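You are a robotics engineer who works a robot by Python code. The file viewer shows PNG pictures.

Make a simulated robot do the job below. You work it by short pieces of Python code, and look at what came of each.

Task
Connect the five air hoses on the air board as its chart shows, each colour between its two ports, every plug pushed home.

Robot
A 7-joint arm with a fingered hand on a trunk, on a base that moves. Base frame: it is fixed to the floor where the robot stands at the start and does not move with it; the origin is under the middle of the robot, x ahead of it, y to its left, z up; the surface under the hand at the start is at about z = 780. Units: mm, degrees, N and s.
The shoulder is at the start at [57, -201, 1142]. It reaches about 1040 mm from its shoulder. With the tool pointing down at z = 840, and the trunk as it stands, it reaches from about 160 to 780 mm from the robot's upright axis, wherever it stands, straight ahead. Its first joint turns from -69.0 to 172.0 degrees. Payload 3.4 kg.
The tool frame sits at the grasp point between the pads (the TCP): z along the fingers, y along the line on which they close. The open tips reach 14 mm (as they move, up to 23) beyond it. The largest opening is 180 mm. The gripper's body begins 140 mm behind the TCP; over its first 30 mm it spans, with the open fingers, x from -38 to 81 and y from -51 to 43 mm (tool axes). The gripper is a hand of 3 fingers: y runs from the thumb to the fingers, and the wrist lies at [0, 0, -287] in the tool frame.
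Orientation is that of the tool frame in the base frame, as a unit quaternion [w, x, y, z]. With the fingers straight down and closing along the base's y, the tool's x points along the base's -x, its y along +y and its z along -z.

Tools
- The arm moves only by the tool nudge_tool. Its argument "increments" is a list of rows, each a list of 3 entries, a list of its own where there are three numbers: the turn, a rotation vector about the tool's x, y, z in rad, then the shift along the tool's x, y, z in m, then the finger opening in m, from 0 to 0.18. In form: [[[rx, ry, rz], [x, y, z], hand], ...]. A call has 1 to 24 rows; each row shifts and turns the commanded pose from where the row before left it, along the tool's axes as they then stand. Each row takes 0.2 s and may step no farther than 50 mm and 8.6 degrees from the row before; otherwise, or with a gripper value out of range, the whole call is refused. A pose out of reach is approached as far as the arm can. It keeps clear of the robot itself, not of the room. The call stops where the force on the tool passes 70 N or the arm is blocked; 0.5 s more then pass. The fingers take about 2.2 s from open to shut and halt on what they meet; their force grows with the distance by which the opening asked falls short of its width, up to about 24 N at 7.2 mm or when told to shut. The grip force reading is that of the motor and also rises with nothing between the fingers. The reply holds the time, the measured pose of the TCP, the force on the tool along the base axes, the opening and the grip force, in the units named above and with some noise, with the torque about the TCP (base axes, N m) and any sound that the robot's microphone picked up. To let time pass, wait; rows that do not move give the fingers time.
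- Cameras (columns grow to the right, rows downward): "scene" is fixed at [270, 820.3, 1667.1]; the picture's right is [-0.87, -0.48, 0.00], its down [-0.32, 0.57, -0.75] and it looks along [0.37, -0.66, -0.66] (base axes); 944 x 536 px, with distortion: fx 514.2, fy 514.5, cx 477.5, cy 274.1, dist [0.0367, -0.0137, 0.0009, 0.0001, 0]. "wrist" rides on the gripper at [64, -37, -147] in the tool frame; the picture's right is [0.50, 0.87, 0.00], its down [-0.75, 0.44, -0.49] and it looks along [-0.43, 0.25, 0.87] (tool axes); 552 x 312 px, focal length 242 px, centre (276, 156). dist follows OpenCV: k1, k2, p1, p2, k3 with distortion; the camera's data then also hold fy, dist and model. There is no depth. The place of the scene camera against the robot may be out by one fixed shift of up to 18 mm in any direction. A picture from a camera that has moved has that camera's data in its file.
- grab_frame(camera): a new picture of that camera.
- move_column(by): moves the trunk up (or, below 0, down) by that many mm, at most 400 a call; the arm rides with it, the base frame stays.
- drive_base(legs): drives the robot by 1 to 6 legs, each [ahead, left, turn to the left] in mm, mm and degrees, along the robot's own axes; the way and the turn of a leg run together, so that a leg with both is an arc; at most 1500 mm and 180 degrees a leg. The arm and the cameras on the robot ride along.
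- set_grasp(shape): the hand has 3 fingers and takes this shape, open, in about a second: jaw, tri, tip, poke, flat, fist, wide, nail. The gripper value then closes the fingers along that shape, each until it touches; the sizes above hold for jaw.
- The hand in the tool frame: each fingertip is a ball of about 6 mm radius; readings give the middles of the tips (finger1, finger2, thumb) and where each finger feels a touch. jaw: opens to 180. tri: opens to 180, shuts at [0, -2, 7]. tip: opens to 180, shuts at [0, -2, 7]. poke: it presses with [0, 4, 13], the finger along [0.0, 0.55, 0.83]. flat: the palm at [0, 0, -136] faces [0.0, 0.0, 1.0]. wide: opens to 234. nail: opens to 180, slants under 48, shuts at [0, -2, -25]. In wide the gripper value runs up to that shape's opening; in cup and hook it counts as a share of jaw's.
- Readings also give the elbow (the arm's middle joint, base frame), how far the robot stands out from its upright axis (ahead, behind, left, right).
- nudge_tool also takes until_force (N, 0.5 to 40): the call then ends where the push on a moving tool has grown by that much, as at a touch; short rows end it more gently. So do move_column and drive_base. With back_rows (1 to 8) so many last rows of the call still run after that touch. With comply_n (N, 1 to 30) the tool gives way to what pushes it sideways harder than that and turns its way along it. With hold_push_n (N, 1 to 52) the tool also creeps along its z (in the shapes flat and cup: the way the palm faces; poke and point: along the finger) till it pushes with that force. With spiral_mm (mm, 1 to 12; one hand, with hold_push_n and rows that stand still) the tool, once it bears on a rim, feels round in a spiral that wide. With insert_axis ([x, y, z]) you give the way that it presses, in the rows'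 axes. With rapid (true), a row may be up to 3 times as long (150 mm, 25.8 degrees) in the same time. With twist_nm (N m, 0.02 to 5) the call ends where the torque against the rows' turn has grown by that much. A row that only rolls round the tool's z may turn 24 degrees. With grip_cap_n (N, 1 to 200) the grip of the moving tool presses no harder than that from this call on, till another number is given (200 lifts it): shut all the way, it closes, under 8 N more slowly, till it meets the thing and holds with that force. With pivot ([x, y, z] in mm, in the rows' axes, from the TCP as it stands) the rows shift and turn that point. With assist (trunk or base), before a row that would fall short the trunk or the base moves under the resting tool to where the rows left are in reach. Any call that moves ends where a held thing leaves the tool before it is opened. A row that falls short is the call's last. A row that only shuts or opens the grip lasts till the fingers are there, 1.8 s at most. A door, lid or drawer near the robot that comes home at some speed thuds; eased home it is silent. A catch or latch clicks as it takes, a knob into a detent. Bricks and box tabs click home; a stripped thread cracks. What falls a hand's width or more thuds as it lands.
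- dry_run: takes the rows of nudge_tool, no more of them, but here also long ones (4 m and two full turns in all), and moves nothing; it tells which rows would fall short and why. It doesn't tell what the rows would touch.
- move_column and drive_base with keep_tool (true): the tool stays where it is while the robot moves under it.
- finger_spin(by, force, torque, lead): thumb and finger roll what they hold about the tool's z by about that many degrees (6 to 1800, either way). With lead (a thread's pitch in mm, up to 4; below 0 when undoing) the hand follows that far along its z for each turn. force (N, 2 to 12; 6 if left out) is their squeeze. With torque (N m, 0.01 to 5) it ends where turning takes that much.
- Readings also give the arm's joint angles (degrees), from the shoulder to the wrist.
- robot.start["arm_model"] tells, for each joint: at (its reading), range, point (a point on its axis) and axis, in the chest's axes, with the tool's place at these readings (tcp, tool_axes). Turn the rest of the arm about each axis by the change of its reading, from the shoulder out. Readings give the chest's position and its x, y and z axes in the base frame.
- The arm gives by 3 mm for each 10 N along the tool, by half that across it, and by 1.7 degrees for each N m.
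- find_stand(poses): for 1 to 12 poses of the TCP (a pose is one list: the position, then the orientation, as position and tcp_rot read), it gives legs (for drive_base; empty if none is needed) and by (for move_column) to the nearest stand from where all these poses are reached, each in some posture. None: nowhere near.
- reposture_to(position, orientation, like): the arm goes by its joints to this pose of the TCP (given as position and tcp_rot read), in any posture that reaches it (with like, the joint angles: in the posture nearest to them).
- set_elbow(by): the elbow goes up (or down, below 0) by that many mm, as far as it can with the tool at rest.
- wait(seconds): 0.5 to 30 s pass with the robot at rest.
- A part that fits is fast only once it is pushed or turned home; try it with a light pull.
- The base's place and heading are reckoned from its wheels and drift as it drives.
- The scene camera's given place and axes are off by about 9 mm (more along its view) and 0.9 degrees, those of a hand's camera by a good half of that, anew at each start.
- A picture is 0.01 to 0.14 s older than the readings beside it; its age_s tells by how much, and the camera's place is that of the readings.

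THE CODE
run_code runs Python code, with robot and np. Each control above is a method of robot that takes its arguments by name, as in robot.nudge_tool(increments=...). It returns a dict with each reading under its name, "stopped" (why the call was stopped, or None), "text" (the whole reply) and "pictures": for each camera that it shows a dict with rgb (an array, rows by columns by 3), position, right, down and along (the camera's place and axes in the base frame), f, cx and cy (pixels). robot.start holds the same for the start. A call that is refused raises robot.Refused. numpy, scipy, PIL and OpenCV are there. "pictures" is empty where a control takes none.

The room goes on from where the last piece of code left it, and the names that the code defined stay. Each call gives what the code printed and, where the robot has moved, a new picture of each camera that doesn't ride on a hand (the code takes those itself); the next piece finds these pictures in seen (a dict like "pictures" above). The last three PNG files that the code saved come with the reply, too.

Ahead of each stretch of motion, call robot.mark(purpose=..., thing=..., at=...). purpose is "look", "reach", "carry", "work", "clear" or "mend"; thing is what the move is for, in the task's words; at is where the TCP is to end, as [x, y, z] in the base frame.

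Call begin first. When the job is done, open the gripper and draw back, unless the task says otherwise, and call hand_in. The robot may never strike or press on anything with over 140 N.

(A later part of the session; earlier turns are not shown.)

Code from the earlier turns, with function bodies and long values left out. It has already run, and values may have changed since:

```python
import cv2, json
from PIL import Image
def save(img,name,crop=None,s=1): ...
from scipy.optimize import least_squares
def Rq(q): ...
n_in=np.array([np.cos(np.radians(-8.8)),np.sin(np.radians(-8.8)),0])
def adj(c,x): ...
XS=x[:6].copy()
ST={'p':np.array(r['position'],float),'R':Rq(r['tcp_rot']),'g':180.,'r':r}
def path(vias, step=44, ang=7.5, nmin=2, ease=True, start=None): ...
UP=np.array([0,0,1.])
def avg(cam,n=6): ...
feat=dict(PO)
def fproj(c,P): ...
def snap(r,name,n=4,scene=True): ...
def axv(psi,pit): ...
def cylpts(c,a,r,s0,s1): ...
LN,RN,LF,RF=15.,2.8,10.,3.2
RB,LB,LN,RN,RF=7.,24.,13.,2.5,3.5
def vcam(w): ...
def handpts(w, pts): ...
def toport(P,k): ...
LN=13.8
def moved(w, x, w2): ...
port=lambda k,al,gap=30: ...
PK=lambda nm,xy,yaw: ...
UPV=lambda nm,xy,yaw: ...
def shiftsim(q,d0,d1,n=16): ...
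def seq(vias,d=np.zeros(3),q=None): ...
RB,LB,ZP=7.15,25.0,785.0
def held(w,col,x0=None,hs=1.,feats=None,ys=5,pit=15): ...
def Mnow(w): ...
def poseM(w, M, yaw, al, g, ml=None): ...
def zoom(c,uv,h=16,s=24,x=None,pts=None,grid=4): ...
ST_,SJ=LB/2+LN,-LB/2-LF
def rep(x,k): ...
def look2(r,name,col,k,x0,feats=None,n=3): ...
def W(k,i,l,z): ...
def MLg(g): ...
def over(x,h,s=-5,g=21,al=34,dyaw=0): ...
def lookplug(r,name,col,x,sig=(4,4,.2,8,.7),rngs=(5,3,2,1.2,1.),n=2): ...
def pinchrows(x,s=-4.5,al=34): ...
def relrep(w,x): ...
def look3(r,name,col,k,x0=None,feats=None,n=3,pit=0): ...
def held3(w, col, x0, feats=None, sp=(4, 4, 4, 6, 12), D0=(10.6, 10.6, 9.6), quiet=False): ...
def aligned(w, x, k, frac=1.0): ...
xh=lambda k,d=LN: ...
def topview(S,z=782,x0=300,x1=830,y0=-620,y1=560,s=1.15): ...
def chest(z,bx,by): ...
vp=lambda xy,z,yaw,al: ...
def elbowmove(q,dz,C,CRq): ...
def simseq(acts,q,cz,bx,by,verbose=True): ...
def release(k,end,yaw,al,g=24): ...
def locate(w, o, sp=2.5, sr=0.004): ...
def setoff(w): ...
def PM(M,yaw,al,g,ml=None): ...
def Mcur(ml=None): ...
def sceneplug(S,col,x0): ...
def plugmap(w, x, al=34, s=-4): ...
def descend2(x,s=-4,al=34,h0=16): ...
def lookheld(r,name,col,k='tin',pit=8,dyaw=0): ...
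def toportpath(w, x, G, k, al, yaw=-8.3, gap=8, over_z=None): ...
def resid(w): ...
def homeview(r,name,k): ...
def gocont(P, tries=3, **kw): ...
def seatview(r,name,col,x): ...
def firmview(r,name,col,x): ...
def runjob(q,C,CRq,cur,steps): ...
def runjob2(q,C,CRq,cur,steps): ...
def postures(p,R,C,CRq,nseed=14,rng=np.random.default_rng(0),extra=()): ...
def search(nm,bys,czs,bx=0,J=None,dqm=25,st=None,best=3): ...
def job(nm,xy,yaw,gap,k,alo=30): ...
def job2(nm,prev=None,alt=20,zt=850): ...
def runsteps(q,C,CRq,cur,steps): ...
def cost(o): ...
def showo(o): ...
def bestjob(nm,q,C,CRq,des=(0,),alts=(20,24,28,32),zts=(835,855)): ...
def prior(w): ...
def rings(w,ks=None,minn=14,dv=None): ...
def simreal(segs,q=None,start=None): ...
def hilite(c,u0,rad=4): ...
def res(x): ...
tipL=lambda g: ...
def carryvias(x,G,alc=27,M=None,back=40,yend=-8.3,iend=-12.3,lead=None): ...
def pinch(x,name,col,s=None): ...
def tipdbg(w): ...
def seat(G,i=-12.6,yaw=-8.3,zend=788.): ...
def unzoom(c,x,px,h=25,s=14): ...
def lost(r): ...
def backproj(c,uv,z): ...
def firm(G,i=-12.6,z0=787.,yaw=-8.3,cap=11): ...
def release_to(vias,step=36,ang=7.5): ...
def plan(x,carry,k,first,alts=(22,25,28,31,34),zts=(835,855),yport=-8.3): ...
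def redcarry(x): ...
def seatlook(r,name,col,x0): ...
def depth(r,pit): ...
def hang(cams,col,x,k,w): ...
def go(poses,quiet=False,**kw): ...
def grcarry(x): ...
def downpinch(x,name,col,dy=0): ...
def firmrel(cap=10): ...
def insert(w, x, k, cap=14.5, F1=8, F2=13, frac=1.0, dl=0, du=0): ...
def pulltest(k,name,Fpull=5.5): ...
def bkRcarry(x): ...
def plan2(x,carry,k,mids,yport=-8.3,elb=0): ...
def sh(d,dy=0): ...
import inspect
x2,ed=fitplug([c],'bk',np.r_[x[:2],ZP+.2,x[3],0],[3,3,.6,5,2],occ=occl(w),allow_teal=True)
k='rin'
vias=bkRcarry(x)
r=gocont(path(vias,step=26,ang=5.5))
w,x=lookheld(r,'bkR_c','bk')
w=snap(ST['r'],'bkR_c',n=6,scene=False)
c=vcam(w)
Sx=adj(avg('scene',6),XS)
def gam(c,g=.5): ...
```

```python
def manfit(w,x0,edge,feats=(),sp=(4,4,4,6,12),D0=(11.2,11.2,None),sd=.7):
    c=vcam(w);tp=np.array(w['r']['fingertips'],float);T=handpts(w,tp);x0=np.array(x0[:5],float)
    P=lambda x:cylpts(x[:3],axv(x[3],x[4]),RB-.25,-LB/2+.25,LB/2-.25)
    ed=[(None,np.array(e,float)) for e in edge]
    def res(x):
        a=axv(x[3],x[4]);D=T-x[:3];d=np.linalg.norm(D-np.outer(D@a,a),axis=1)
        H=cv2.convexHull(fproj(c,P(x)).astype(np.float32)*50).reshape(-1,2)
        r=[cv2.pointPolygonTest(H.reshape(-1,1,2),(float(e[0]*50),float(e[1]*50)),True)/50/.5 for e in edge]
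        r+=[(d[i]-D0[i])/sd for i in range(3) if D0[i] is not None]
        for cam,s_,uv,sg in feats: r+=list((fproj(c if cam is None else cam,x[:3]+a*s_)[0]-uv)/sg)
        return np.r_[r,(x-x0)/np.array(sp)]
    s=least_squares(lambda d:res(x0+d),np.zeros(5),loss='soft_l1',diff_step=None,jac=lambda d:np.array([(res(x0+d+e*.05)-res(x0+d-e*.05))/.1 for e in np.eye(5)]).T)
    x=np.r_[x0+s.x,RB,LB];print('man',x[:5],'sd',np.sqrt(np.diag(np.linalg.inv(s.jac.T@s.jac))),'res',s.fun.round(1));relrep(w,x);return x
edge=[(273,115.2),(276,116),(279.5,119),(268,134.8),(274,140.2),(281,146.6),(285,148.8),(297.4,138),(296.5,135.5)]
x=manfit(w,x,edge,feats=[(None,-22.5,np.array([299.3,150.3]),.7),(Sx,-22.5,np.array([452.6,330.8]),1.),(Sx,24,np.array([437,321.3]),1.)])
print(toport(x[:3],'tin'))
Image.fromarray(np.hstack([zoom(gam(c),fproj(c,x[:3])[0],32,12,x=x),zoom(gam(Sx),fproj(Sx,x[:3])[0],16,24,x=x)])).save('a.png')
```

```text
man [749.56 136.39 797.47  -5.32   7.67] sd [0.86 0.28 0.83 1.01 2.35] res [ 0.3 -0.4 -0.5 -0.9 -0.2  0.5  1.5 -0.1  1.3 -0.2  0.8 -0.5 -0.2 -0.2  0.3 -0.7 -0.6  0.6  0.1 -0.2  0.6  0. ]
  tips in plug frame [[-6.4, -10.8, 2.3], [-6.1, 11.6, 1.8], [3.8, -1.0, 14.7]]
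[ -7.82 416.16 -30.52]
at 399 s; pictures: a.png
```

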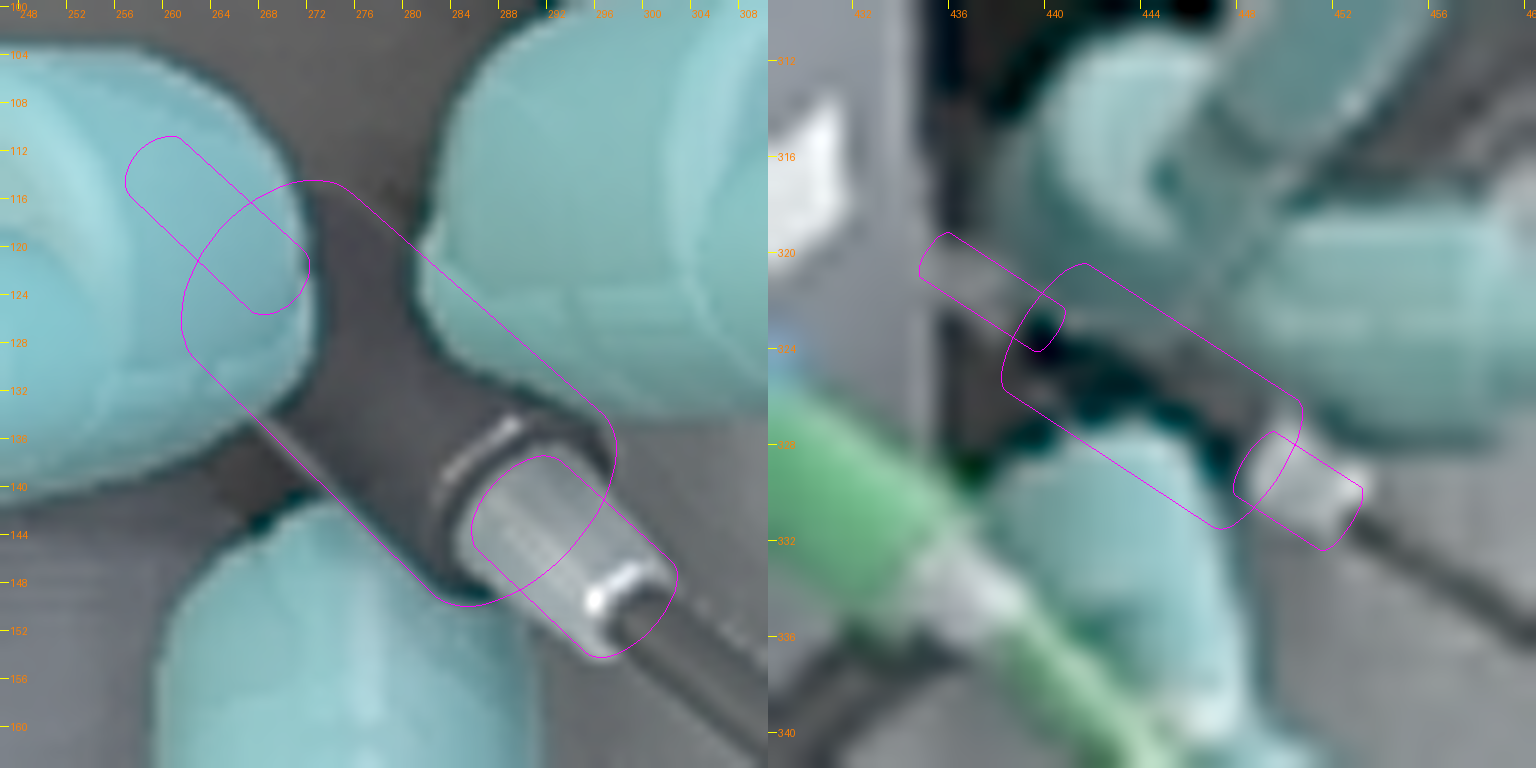

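```python
G=413.5
r=seat(G,i=-12.4,yaw=-9.3,zend=786.8)
print(r['touch'],r['fingertips'])
w=snap(r,'bkR_s',n=5,scene=False);locate(w,rings(w));c=vcam(w);Sx=adj(avg('scene',5),XS);print(tipdbg(w))
x=np.r_[W('tin',-6.5,G+.5,795.5),-6,3,RB,LB]
if r['touch'][2] is not None: print(depth(r,3))
Image.fromarray(np.hstack([zoom(gam(c),fproj(c,x[:3])[0],32,12,x=x),zoom(gam(Sx),fproj(Sx,x[:3])[0],16,24,x=x)])).save('a.png')
```

```text
t 400.2 stop None p [745.5, 147.8, 801.3] F [-1.2, -1.0, 5.7] T [0.05, 0.01, 0.03] w 15.8 gf 2.4 q [27.4, 48.6, -54.2, 87.5, -11.1, -38.8, -99.3] el [177.6, 42.1, 1027.5]
    {'fingertips': [[12.1, 3.3, 7.3], [-11.9, 4.1, 6.2], [-0.2, -11.7, 6.3]], 'touch': [[7.4, 2.8, 5.8], [-7.3, 4.1, 5.9], [0.3, -7.9, 9.6]], "joints allow a turn about the tool's z of": [360.0, -140.0]}
    miss [-0.2  3.   2.4]
[[7.4, 2.8, 5.8], [-7.3, 4.1, 5.9], [0.3, -7.9, 9.6]] [[12.1, 3.3, 7.3], [-11.9, 4.1, 6.2], [-0.2, -11.7, 6.3]]
  view [ -5.72 -10.57  -1.12] [ 0.05  0.12 -1.22] {'B': 72, 'rin': 152} res 0.0
[array([-11. , 401.3, -35.3]), array([-12.2, 425.3, -35.5]), array([ -4. , 413.6, -22. ])]
[np.float64(1.7), np.float64(1.7)]
at 400 s; pictures: scene, a.png
```

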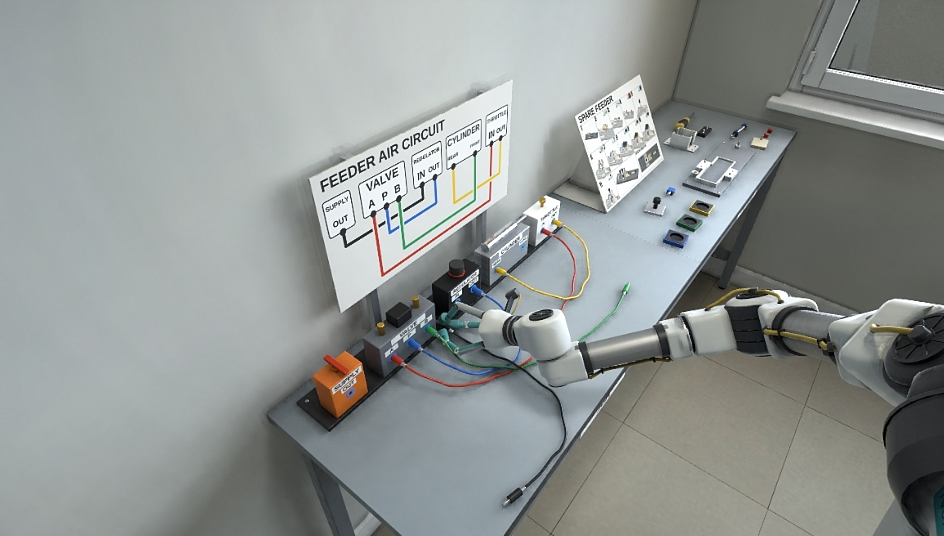

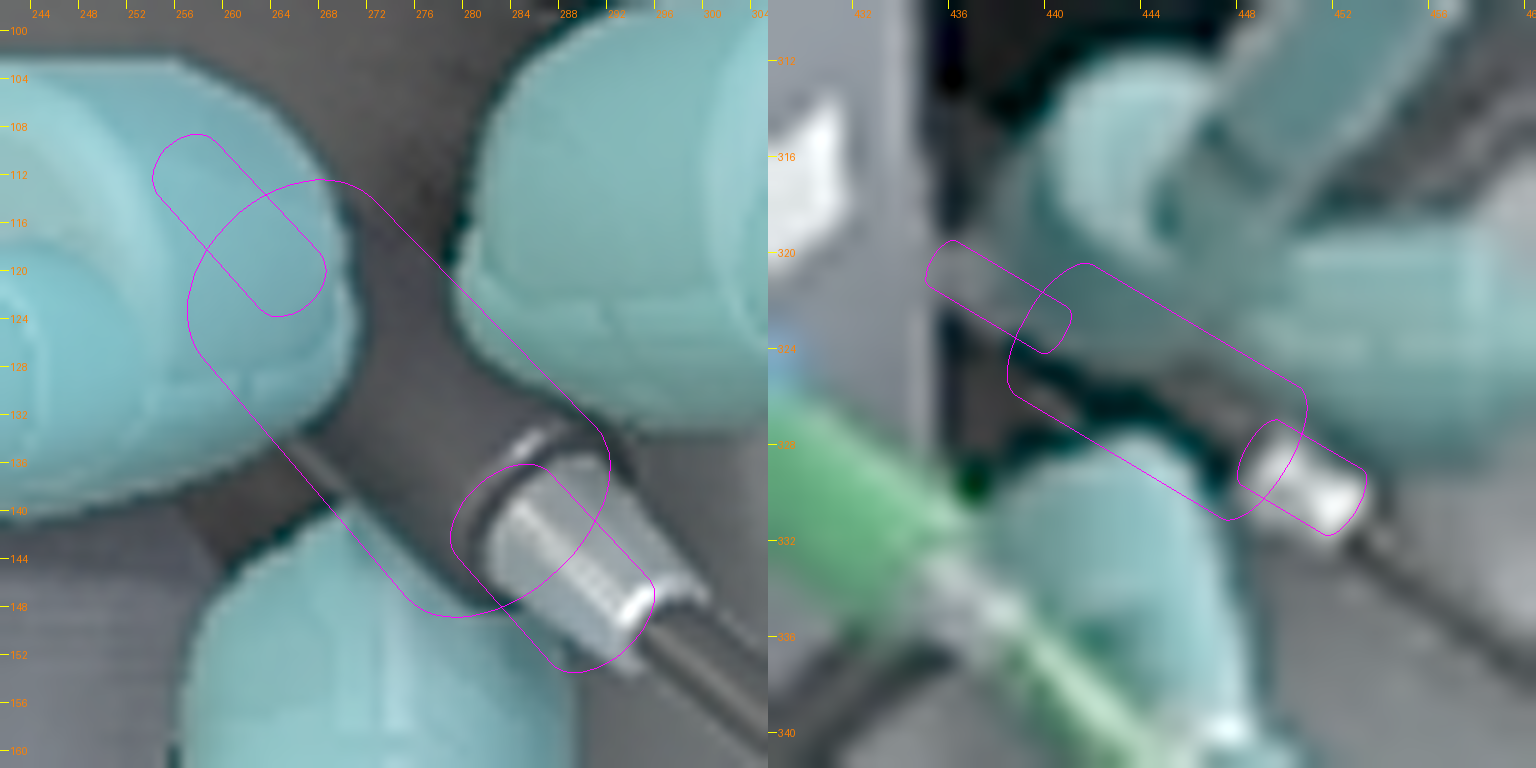

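```python
p0,R0=ST['p'].copy(),ST['R'].copy()
r=gocont([(p0+n_in*1.8+UP*.3,R0,11),(p0+n_in*3-UP*.8,R0,11),(p0+n_in*3.2-UP*2.4,R0,11)])
w=snap(r,'bkR_s2',n=5,scene=False);locate(w,rings(w));c=vcam(w);Sx=adj(avg('scene',5),XS);print(tipdbg(w))
def thpitch(r):
    T=np.array(r['fingertips'],float);n=Rq(r['tcp_rot'])@(np.array(r['touch'][2],float)-T[2]);return round(float(np.degrees(np.arctan2(n@n_in,-n[2]))),1)
x=np.r_[W('tin',-5,G,795.5),-6,2,RB,LB]
if r['touch'][2] is not None: print(thpitch(r),depth(r,thpitch(r)),depth(r,0))
Image.fromarray(np.hstack([zoom(gam(c),fproj(c,x[:3])[0],32,12,x=x),zoom(gam(Sx),fproj(Sx,x[:3])[0],16,24,x=x)])).save('a.png')
```

```text
t 401.0 stop None p [747.5, 145.6, 801.8] F [-4.1, -0.4, 5.9] T [0.01, -0.01, 0.05] w 16.1 gf 3.1 q [27.8, 48.3, -54.4, 86.8, -10.9, -38.6, -99.6] el [178.0, 43.1, 1027.2]
    {'fingertips': [[11.1, 2.7, 6.7], [-12.2, 5.2, 5.6], [-0.2, -11.7, 6.3]], 'touch': [[7.9, 3.6, 10.5], [-7.4, 2.1, 6.2], [0.1, -9.3, 9.4]], "joints allow a turn about the tool's z of": [360.0, -140.0]}
    miss [-1.4  1.3  5.3]
  view [ -5.42 -11.15  -0.72] [-0.03  0.12 -1.18] {'B': 72, 'rin': 153} res 0.0
[array([ -8.8, 402. , -35.2]), array([-10.9, 425.3, -36.9]), array([ -1.6, 413.3, -22.7])]
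21.2 [np.float64(-2.2), np.float64(-1.5)] [np.float64(1.2), np.float64(2.8)]
at 401 s; pictures: scene, a.png
```

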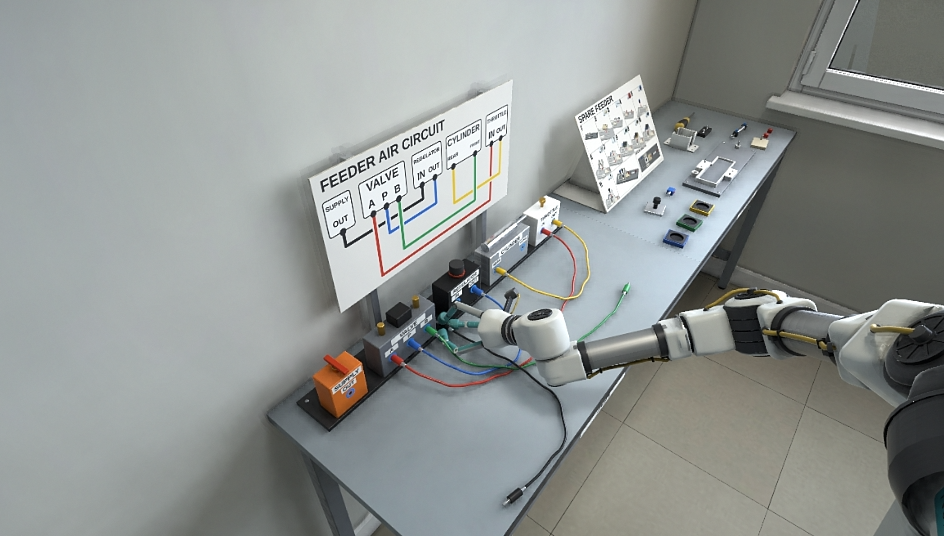

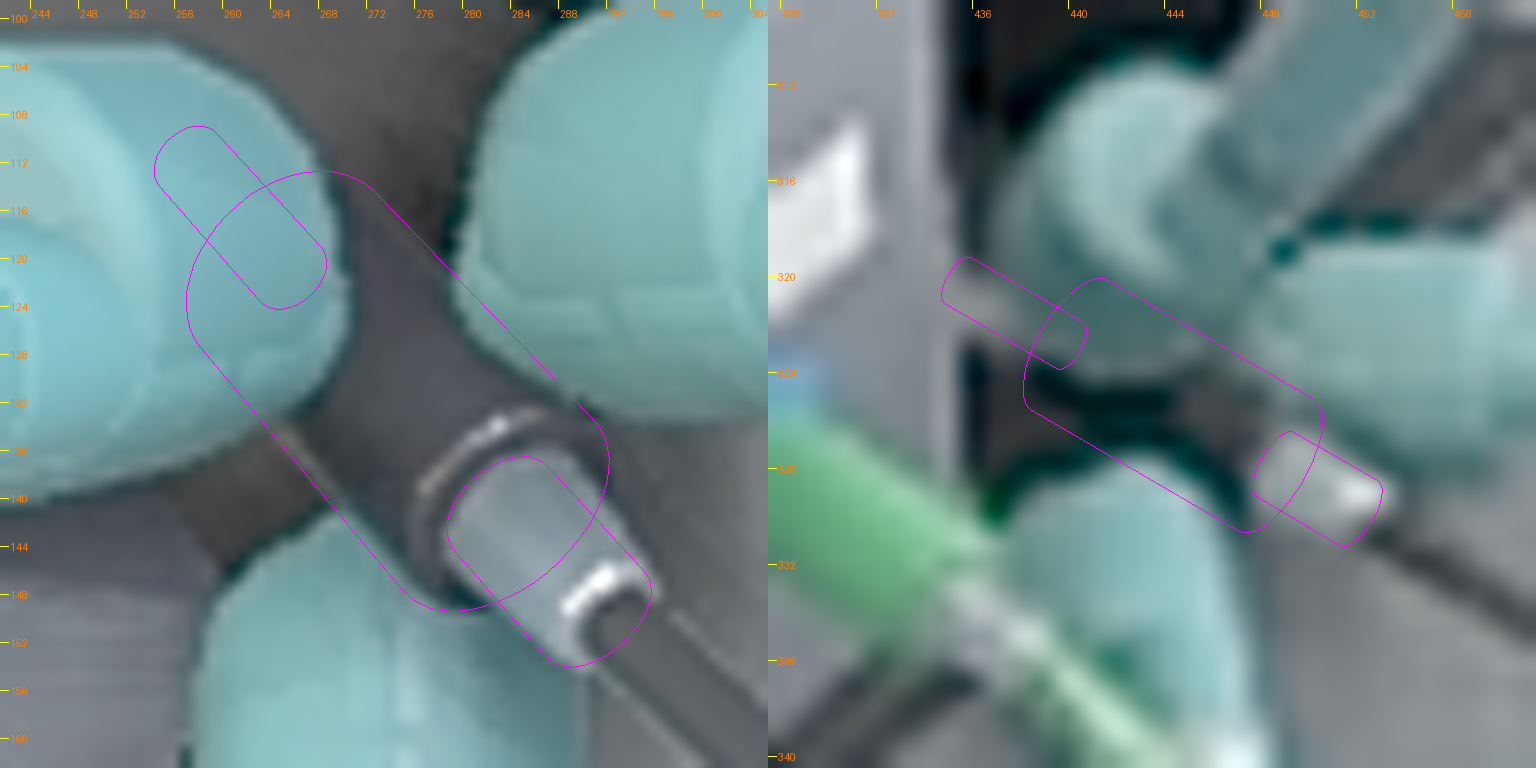

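```python
p0,R0=ST['p'].copy(),ST['R'].copy()
r=gocont([(p0-n_in*1.3,R0,11),(p0-n_in*2.3-UP*.3,R0,11)])
w=snap(r,'bkR_s3',n=5,scene=False);locate(w,rings(w));c=vcam(w);Sx=adj(avg('scene',5),XS);print(tipdbg(w))
x=np.r_[W('tin',-5.5,G,795.5),-6,2,RB,LB]
if r['touch'][2] is not None: print(thpitch(r),depth(r,thpitch(r)),depth(r,0))
Image.fromarray(np.hstack([zoom(gam(c),fproj(c,x[:3])[0],32,12,x=x),zoom(gam(Sx),fproj(Sx,x[:3])[0],16,24,x=x)])).save('a.png')
```

```text
t 401.8 stop None p [746.3, 147.2, 799.4] F [-0.6, -1.7, 6.1] T [0.04, 0.01, 0.03] w 16.1 gf 2.6 q [27.7, 48.2, -54.3, 86.9, -11.1, -38.8, -99.4] el [180.9, 42.5, 1025.3]
    {'fingertips': [[13.0, 3.4, 6.9], [-10.8, 3.8, 6.0], [0.1, -13.3, 6.3]], 'touch': [[8.0, 1.5, 7.7], [-7.1, 3.5, 5.1], [0.1, -9.3, 8.7]], "joints allow a turn about the tool's z of": [360.0, -140.0]}
    miss [-0.3  2.6  3.2]
  view [ -6.02 -11.21  -1.01] [-0.04  0.13 -1.17] {'B': 72, 'rin': 154} res 0.0
[array([ -9.5, 400.8, -36.4]), array([-10.3, 424.6, -36.4]), array([ -1.2, 413.7, -21.9])]
-0.1 [np.float64(3.3), np.float64(3.2)] [np.float64(3.3), np.float64(3.2)]
at 402 s; pictures: scene, a.png
```

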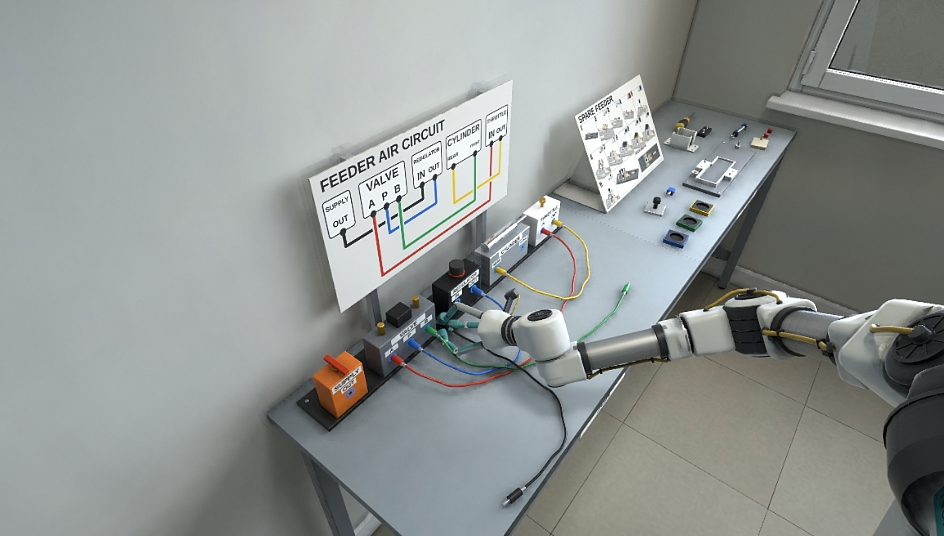

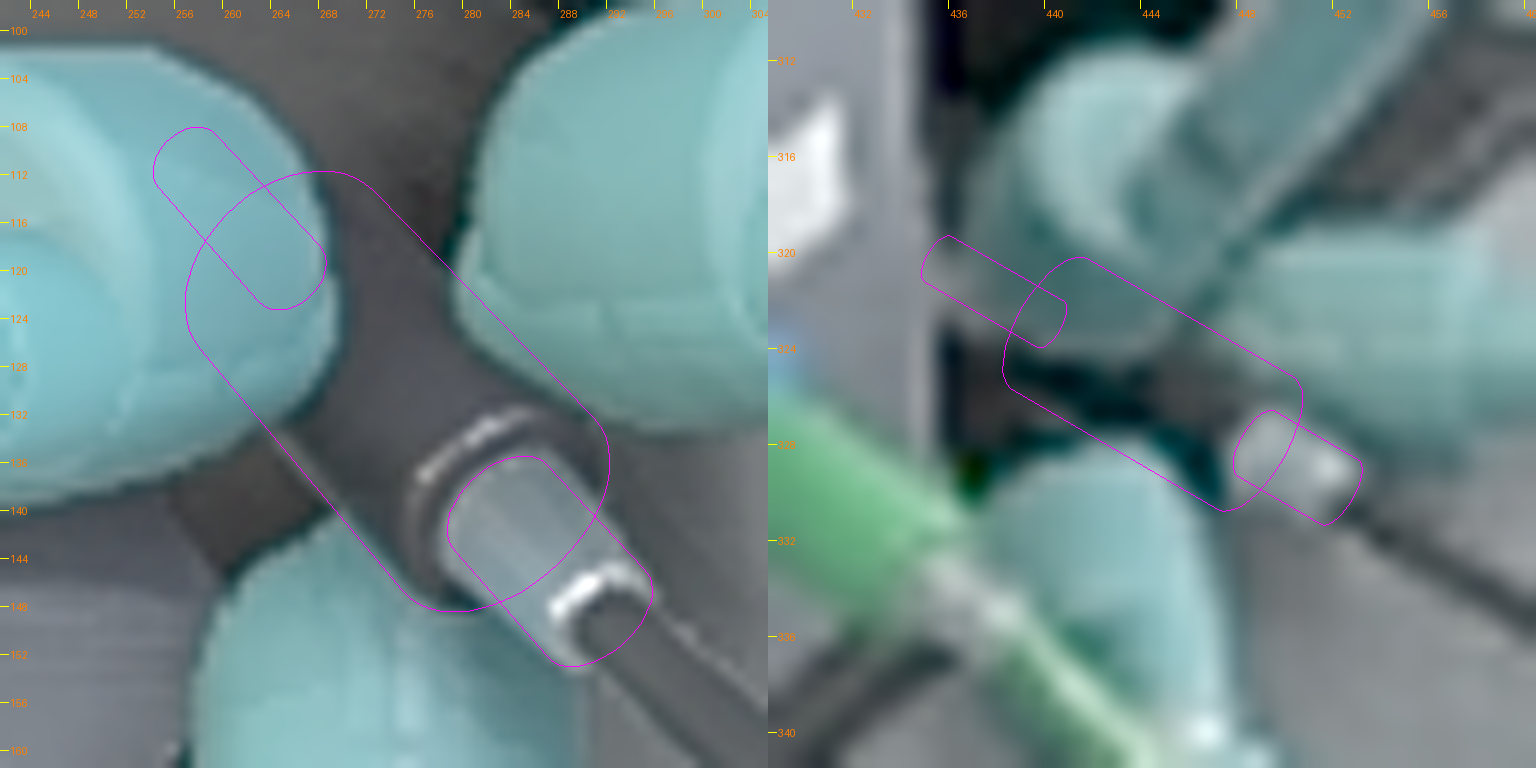

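```python
p0,R0=ST['p'].copy(),ST['R'].copy()
r=gocont([(p0-n_in*.4-UP*.7,R0,11),(p0-n_in*.7-UP*1.4,R0,11)])
d=depth(r,0);print(d,thpitch(r))
if min(d)>=3.6 and abs(thpitch(r))<8:
    r=firmrel(10)
    w=snap(r,'bkR_f',n=5,scene=False);locate(w,rings(w));setoff(w);c=vcam(w);Sx=adj(avg('scene',5),XS);print(tipdbg(w))
    x=np.r_[W('tin',-6,G,799),-6,-4,RB,LB]
    Image.fromarray(np.hstack([zoom(gam(c),fproj(c,x[:3])[0],32,12,x=x),zoom(gam(Sx),fproj(Sx,x[:3])[0],16,24,x=x)])).save('a.png')
```

```text
t 402.5 stop None p [746.6, 147.5, 800.4] F [-1.1, -1.9, 7.3] T [0.07, -0.05, 0.01] w 16.5 gf 3.1 q [27.5, 48.1, -54.3, 86.7, -11.4, -38.6, -99.2] el [176.3, 44.7, 1025.0]
    {'fingertips': [[11.0, 2.8, 6.7], [-10.8, 3.8, 6.0], [-0.1, -13.7, 7.1]], 'touch': [[8.3, 2.1, 9.2], [-5.2, 3.3, 4.6], [0.3, -10.5, 9.3]], "joints allow a turn about the tool's z of": [360.0, -140.0]}
    miss [0.7 2.8 5.6]
[np.float64(2.6), np.float64(3.1)] 3.6
at 403 s; pictures: scene
```

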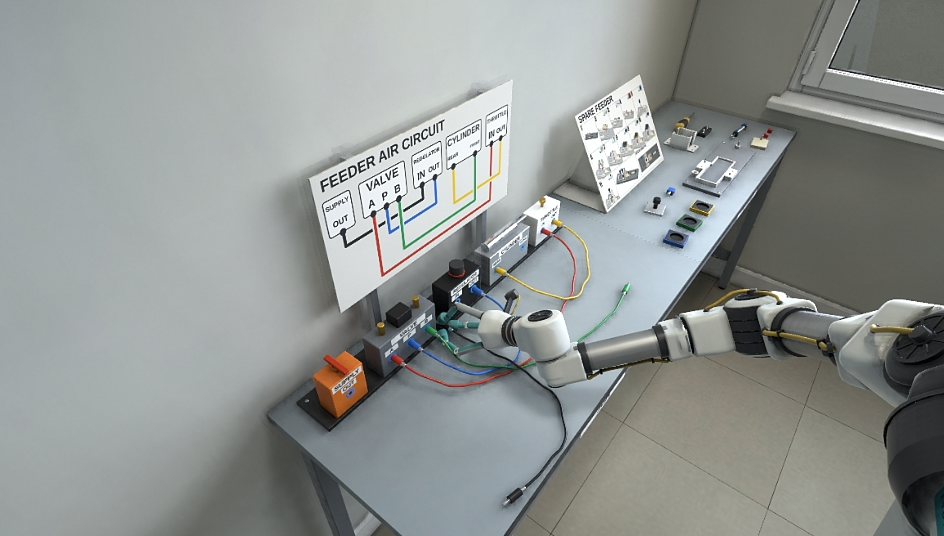

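```python
w=snap(r,'bkR_s4',n=6,scene=False);locate(w,rings(w));c=vcam(w);Sx=adj(avg('scene',5),XS);print(tipdbg(w))
x=np.r_[W('tin',-5.5,G,795.3),-6,0,RB,LB]
Image.fromarray(np.hstack([zoom(gam(c),fproj(c,x[:3])[0],32,12,x=x),zoom(gam(Sx),fproj(Sx,x[:3])[0],16,24,x=x)])).save('a.png')
g_=robot.grab_frame(camera='wrist');print({k_:v for k_,v in g_.items() if k_ not in('pictures',)})
```

```text
view [ -6.21 -10.35  -1.12] [-0.03  0.13 -1.16] {'B': 73, 'rin': 155} res 0.0
[array([ -9.7, 402.6, -36.6]), array([-10.6, 424.4, -37.1]), array([ -0.7, 413.7, -22.7])]
{'stopped': None, 'text': 'taken', 'taken': ''}
at 403 s; pictures: a.png
```

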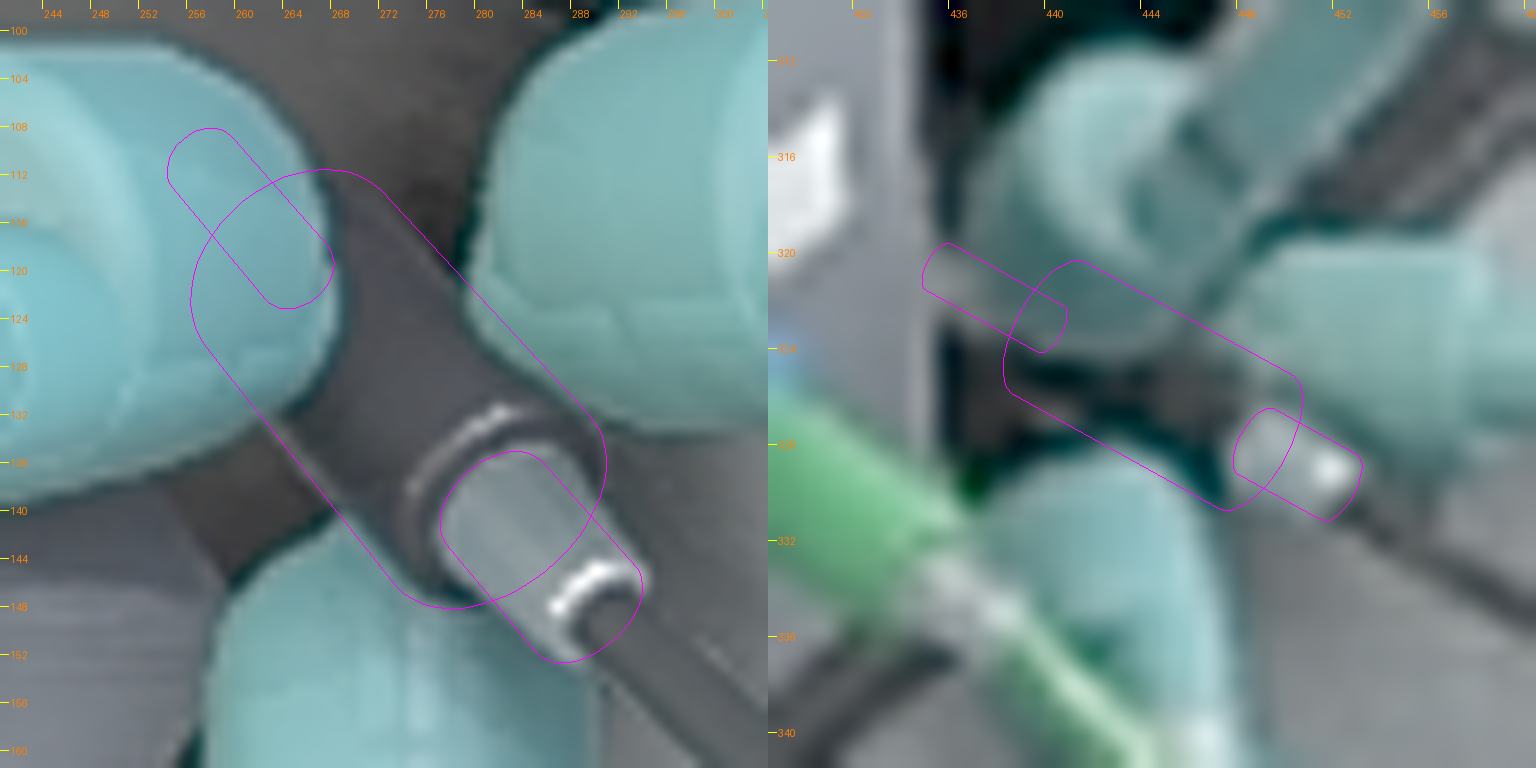

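```python
p0,R0=ST['p'].copy(),ST['R'].copy()
r=gocont([(p0-n_in*1.+UP*.1,R0,11),(p0-n_in*1.8+UP*.2,R0,11)])
d=depth(r,0);print(d,thpitch(r))
if np.mean(d)>=3.4 and abs(thpitch(r))<9:
    r=firmrel(10)
w=snap(r,'bkR_f',n=5,scene=False);locate(w,rings(w));c=vcam(w);Sx=adj(avg('scene',5),XS);print(tipdbg(w))
if ST['g']==0: setoff(w);x=np.r_[W('tin',-6,G,799),-6,-4,RB,LB]
Image.fromarray(np.hstack([zoom(gam(c),fproj(c,x[:3])[0],32,12,x=x),zoom(gam(Sx),fproj(Sx,x[:3])[0],16,24,x=x)])).save('a.png')
```

```text
t 403.3 stop None p [744.0, 147.3, 799.6] F [1.0, -1.4, 6.5] T [0.02, -0.05, 0.0] w 16.7 gf 2.9 q [27.3, 48.2, -54.2, 87.0, -11.6, -38.7, -98.9] el [174.9, 41.9, 1024.2]
    {'fingertips': [[11.5, 4.5, 6.6], [-10.8, 3.8, 6.0], [0.5, -15.0, 7.0]], 'touch': [[5.8, 3.1, 5.8], [-6.4, 2.6, 4.9], [-1.0, -11.1, 8.7]], "joints allow a turn about the tool's z of": [360.0, -140.0]}
    miss [-0.1  2.3  4.6]
[np.float64(5.2), np.float64(4.3)] -7.6
t 404.7 stop None p [742.0, 147.5, 803.9] F [0.4, -0.8, 0.2] T [0.02, -0.03, 0.06] w 15.2 gf 10.2 q [23.9, 47.5, -51.1, 86.6, -19.9, -37.0, -94.5] el [162.2, 45.2, 1014.7]
    {'fingertips': [[9.7, 4.0, 5.9], [-10.2, 5.8, 6.2], [-0.4, -10.7, 6.0]], 'touch': [[5.8, 3.1, 6.1], [-7.6, 4.1, 6.2], [0.0, -7.7, 6.8]], "joints allow a turn about the tool's z of": [360.0, -140.0]}
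    miss [-0.6  2.3  0.7]
  view [ -5.98 -10.99  -1.01] [-0.03  0.13 -1.18] {'B': 71, 'rin': 148} res 0.0
[array([-15.6, 404.2, -32.7]), array([-16. , 424.1, -34.5]), array([ -8.6, 414.3, -19.8])]
at 405 s; pictures: scene, a.png
```

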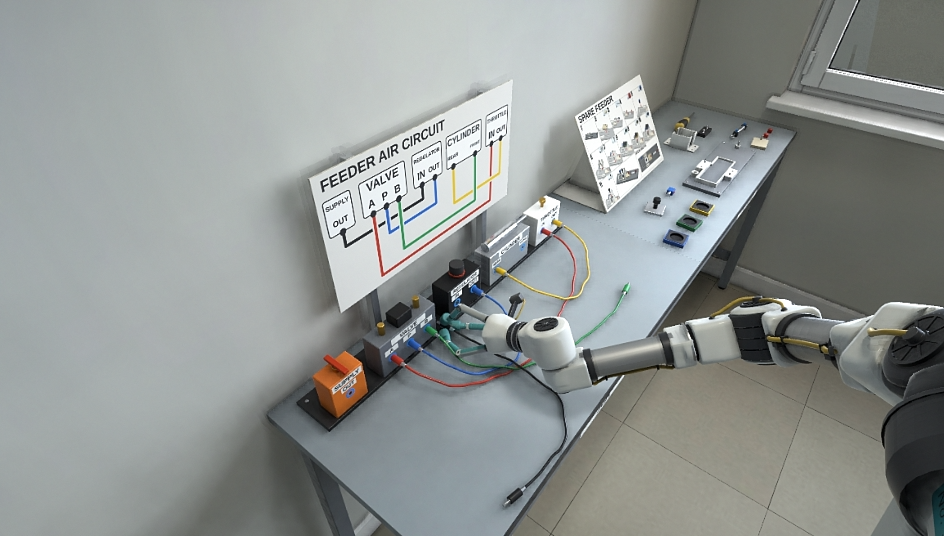

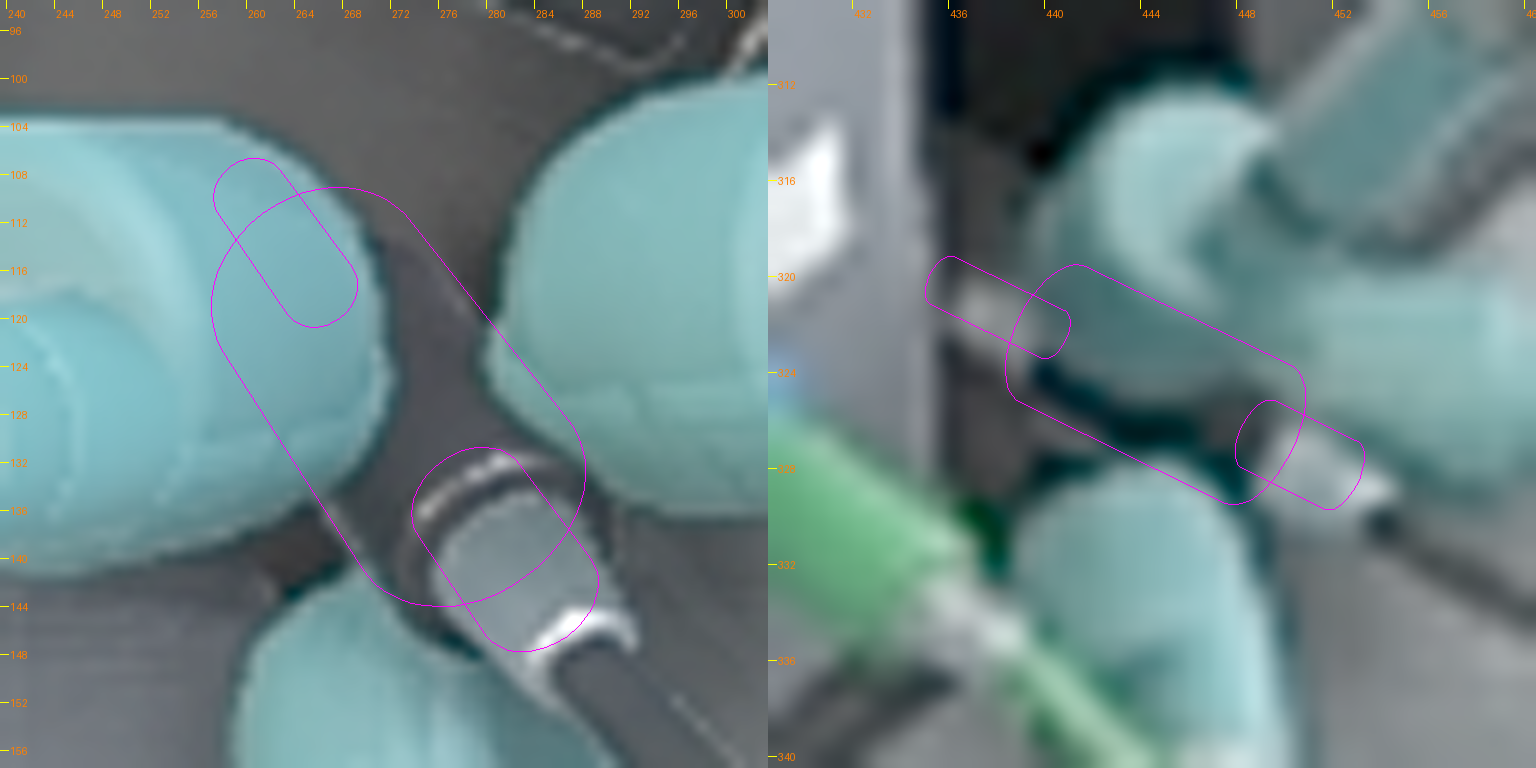

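```python
edge=[(266,135.3),(269,140.3),(273.5,146),(277,148),(275.5,114.8),(278.8,119.6),(290.6,136.5),(291.2,140)]
x=manfit(w,np.r_[W('tin',-10,G,798.5),-6,-4],edge,feats=[(None,-22.5,np.array([288.2,148.6]),.7),(Sx,-22.5,np.array([453.9,329.5]),1.),(Sx,21,np.array([437.8,321.7]),1.)],D0=(10.6,10.6,9.6))
print(toport(x[:3],'tin'))
Image.fromarray(np.hstack([zoom(gam(c),fproj(c,x[:3])[0],32,12,x=x),zoom(gam(Sx),fproj(Sx,x[:3])[0],16,24,x=x)])).save('a.png')
zz=w['R'][:,2];print(np.degrees(np.arcsin(-zz[2])),np.degrees(np.arctan2(zz[1],zz[0])),np.degrees(np.arcsin(w['R'][2,0])))
```

```text
man [747.15 134.75 798.3   -6.97  -1.96] sd [0.88 0.3  0.62 1.41 2.34] res [-0.5 -1.   0.3  0.2 -0.9 -0.1  0.5 -1.6 -0.3  0.9  0.5 -0.3  0.4 -0.4  0.4  0.9  0.2  0.   0.2 -0.1 -0.2  0.2]
  tips in plug frame [[-5.7, -9.9, -3.2], [-5.6, 10.0, -5.1], [1.0, 0.1, 10.0]]
[ -9.96 414.19 -29.69]
27.319333897179064 -7.802962353366254 0.16875961148548219
at 405 s; pictures: a.png
```

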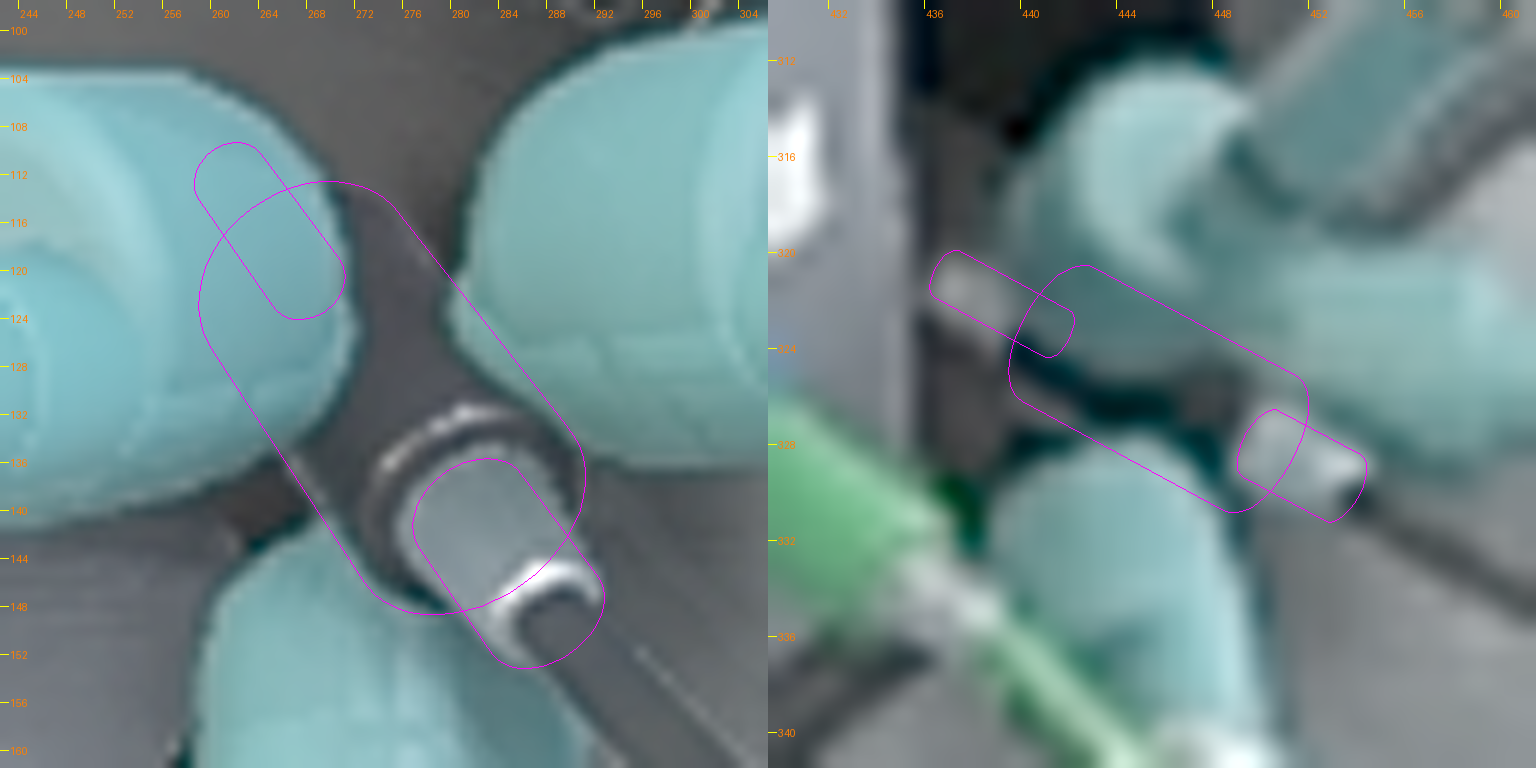

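```python
P=path(toportpath(w,x,G,k,25.3,-10),step=18,ang=4.5)
robot.mark(purpose='carry',thing='right plug of the black hose to the regulator IN port',at=list(map(float,P[-1][0])))
r=gocont(P)
w=snap(r,'bkR_p',n=6,scene=False);w['S']=Sx=adj(avg('scene',6),XS);locate(w,rings(w));setoff(w);c=vcam(w);print(tipdbg(w))
x=np.r_[W(k,-34.3,0,828),-8.3,0,RB,LB]
Image.fromarray(np.hstack([zoom(gam(c),fproj(c,x[:3])[0],32,12,x=x,pts=feat[k]),zoom(gam(Sx),fproj(Sx,x[:3])[0],16,24,x=x,pts=feat[k])])).save('a.png');save(w['rgb'],'b.png',None,2)
```

```text
t 406.4 stop None p [709.9, 97.9, 834.0] F [0.8, 0.1, -0.7] T [0.0, -0.01, -0.01] w 15.2 gf 9.9 q [18.2, 55.9, -47.1, 93.1, -21.4, -35.9, -89.8] el [130.4, 6.3, 1047.0]
    {'fingertips': [[9.9, 5.4, 6.0], [-10.2, 5.8, 6.2], [-0.4, -10.7, 6.0]], 'touch': [[6.1, 3.7, 6.5], [-6.5, 4.8, 6.3], [0.4, -6.6, 7.6]], "joints allow a turn about the tool's z of": [360.0, -140.0]}
    miss [-2.1  0.7  1.4]
  view [-5.21 -9.78 -1.15] [-0.02  0.11 -1.18] {'rin': 46, 'rout': 88} res 0.1
[array([-40.5, 351.4,  -3.7]), array([-40. , 371.5,  -4.2]), array([-33.3, 361.6,  10.8])]
at 406 s; pictures: scene, a.png, b.png
```

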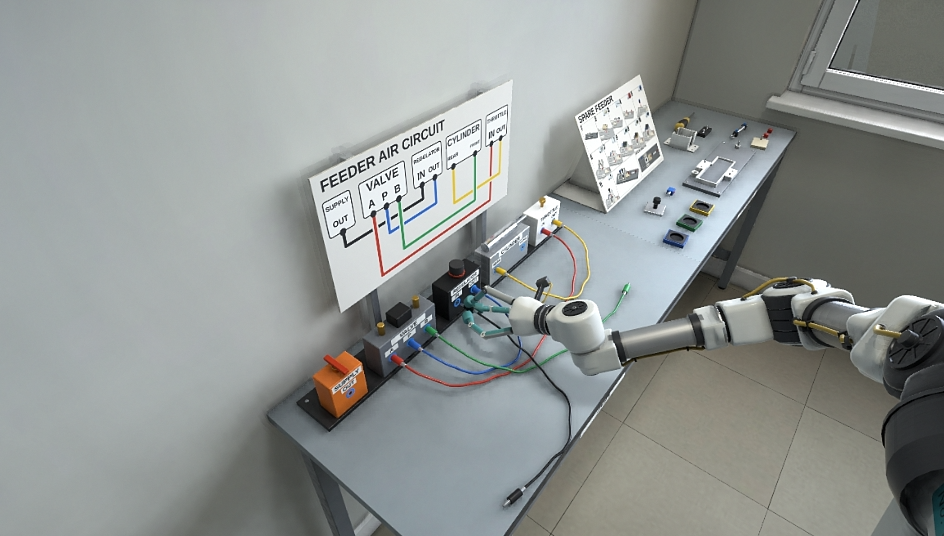

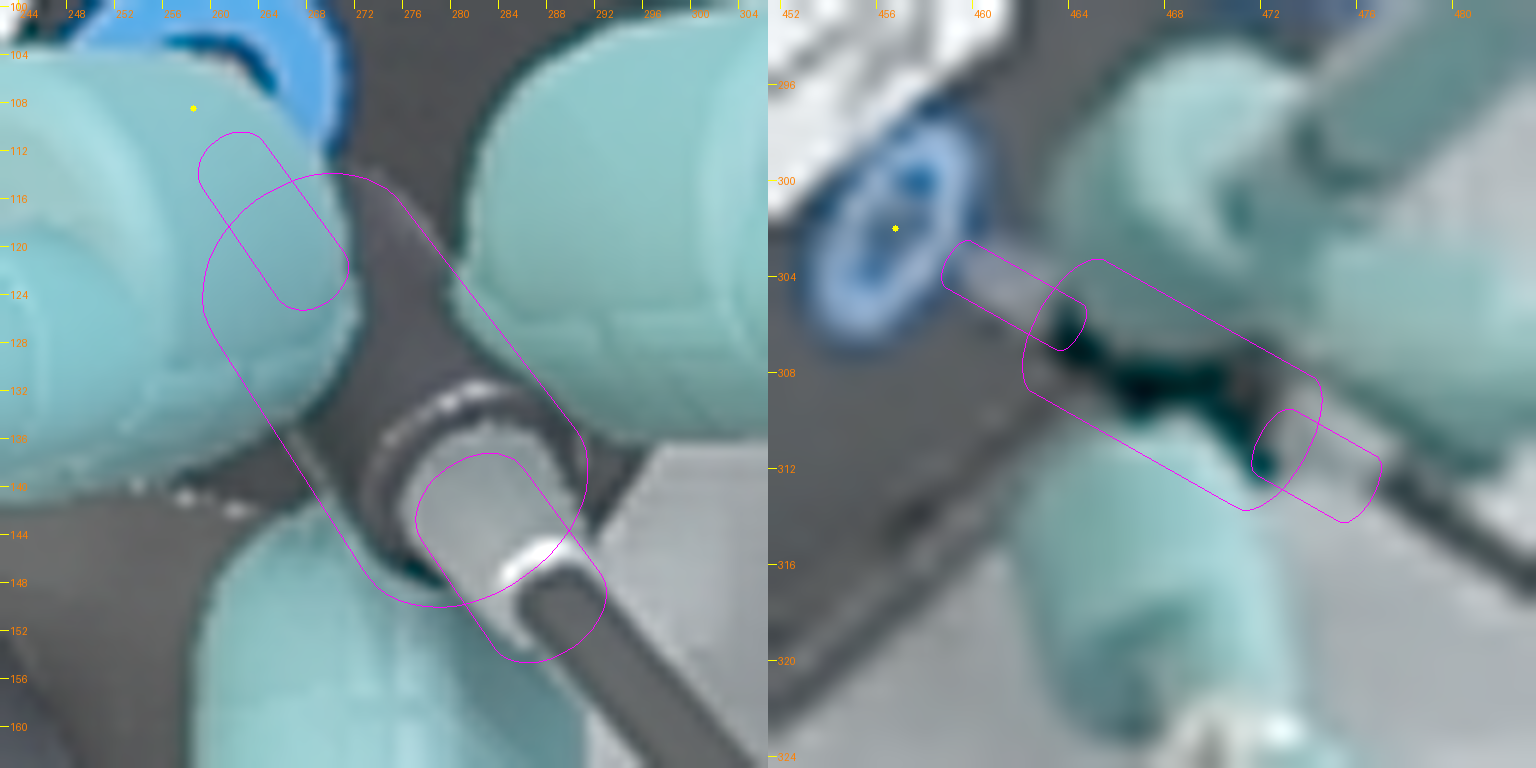

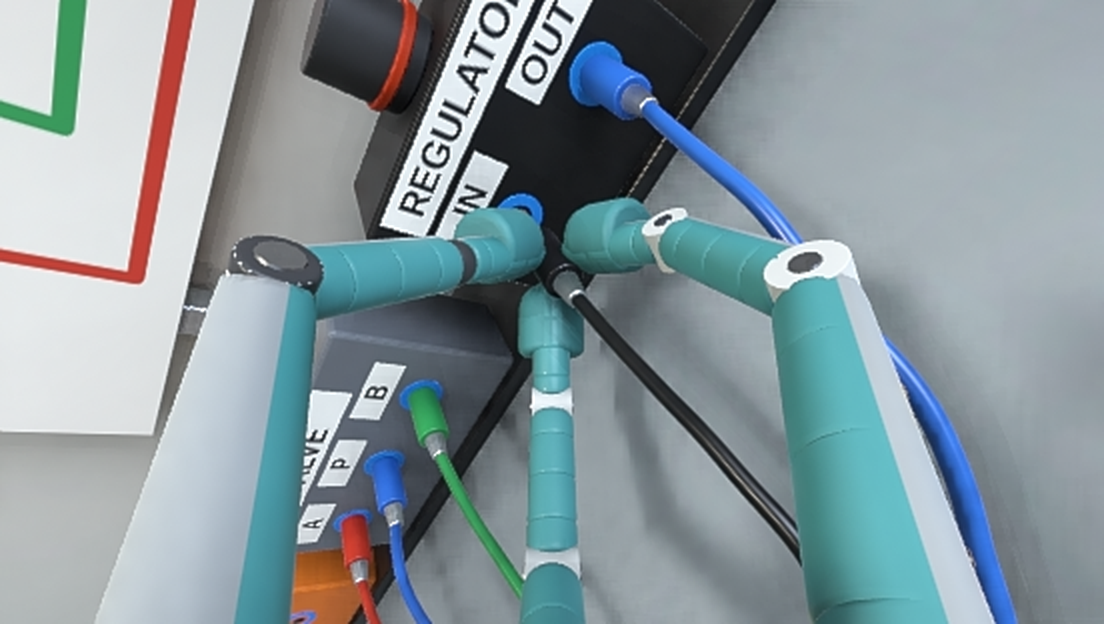

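```python
edge=[(266.2,135.5),(269.3,140.4),(273.5,146),(277.5,148.2),(272.2,113.3),(275.6,115.3),(278.6,119.4),(290.6,136.5),(291.2,140)]
x=manfit(w,x,edge,feats=[(None,-22.5,np.array([288.2,148.7]),.7),(Sx,-22.5,np.array([476.2,311.9]),1.),(Sx,21,np.array([461.3,304.2]),.8)],D0=(10.6,10.6,9.6))
rep(x,k)
Image.fromarray(np.hstack([zoom(gam(c),fproj(c,x[:3])[0],32,12,x=x,pts=feat[k]),zoom(gam(Sx),fproj(Sx,x[:3])[0],16,24,x=x,pts=feat[k])])).save('a.png')
```

```text
man [715.47  86.13 828.76  -8.    -0.07] sd [0.8  0.24 0.56 0.97 1.72] res [-0.4 -0.6  0.2  0.  -0.2 -0.4  0.   0.6 -1.5  0.6  0.8  0.6 -0.1  0.4  0.2  0.5  0.2 -0.1 -0.  -0.2  0.2  0.1 -0. ]
  tips in plug frame [[-6.3, -10.1, -4.4], [-5.7, 10.0, -5.0], [1.0, 0.1, 10.0]]
  tip (in,left,up) [-7.97 -0.77  0.72] yaw 0.3 pitch -0.1
at 406 s; pictures: a.png
```

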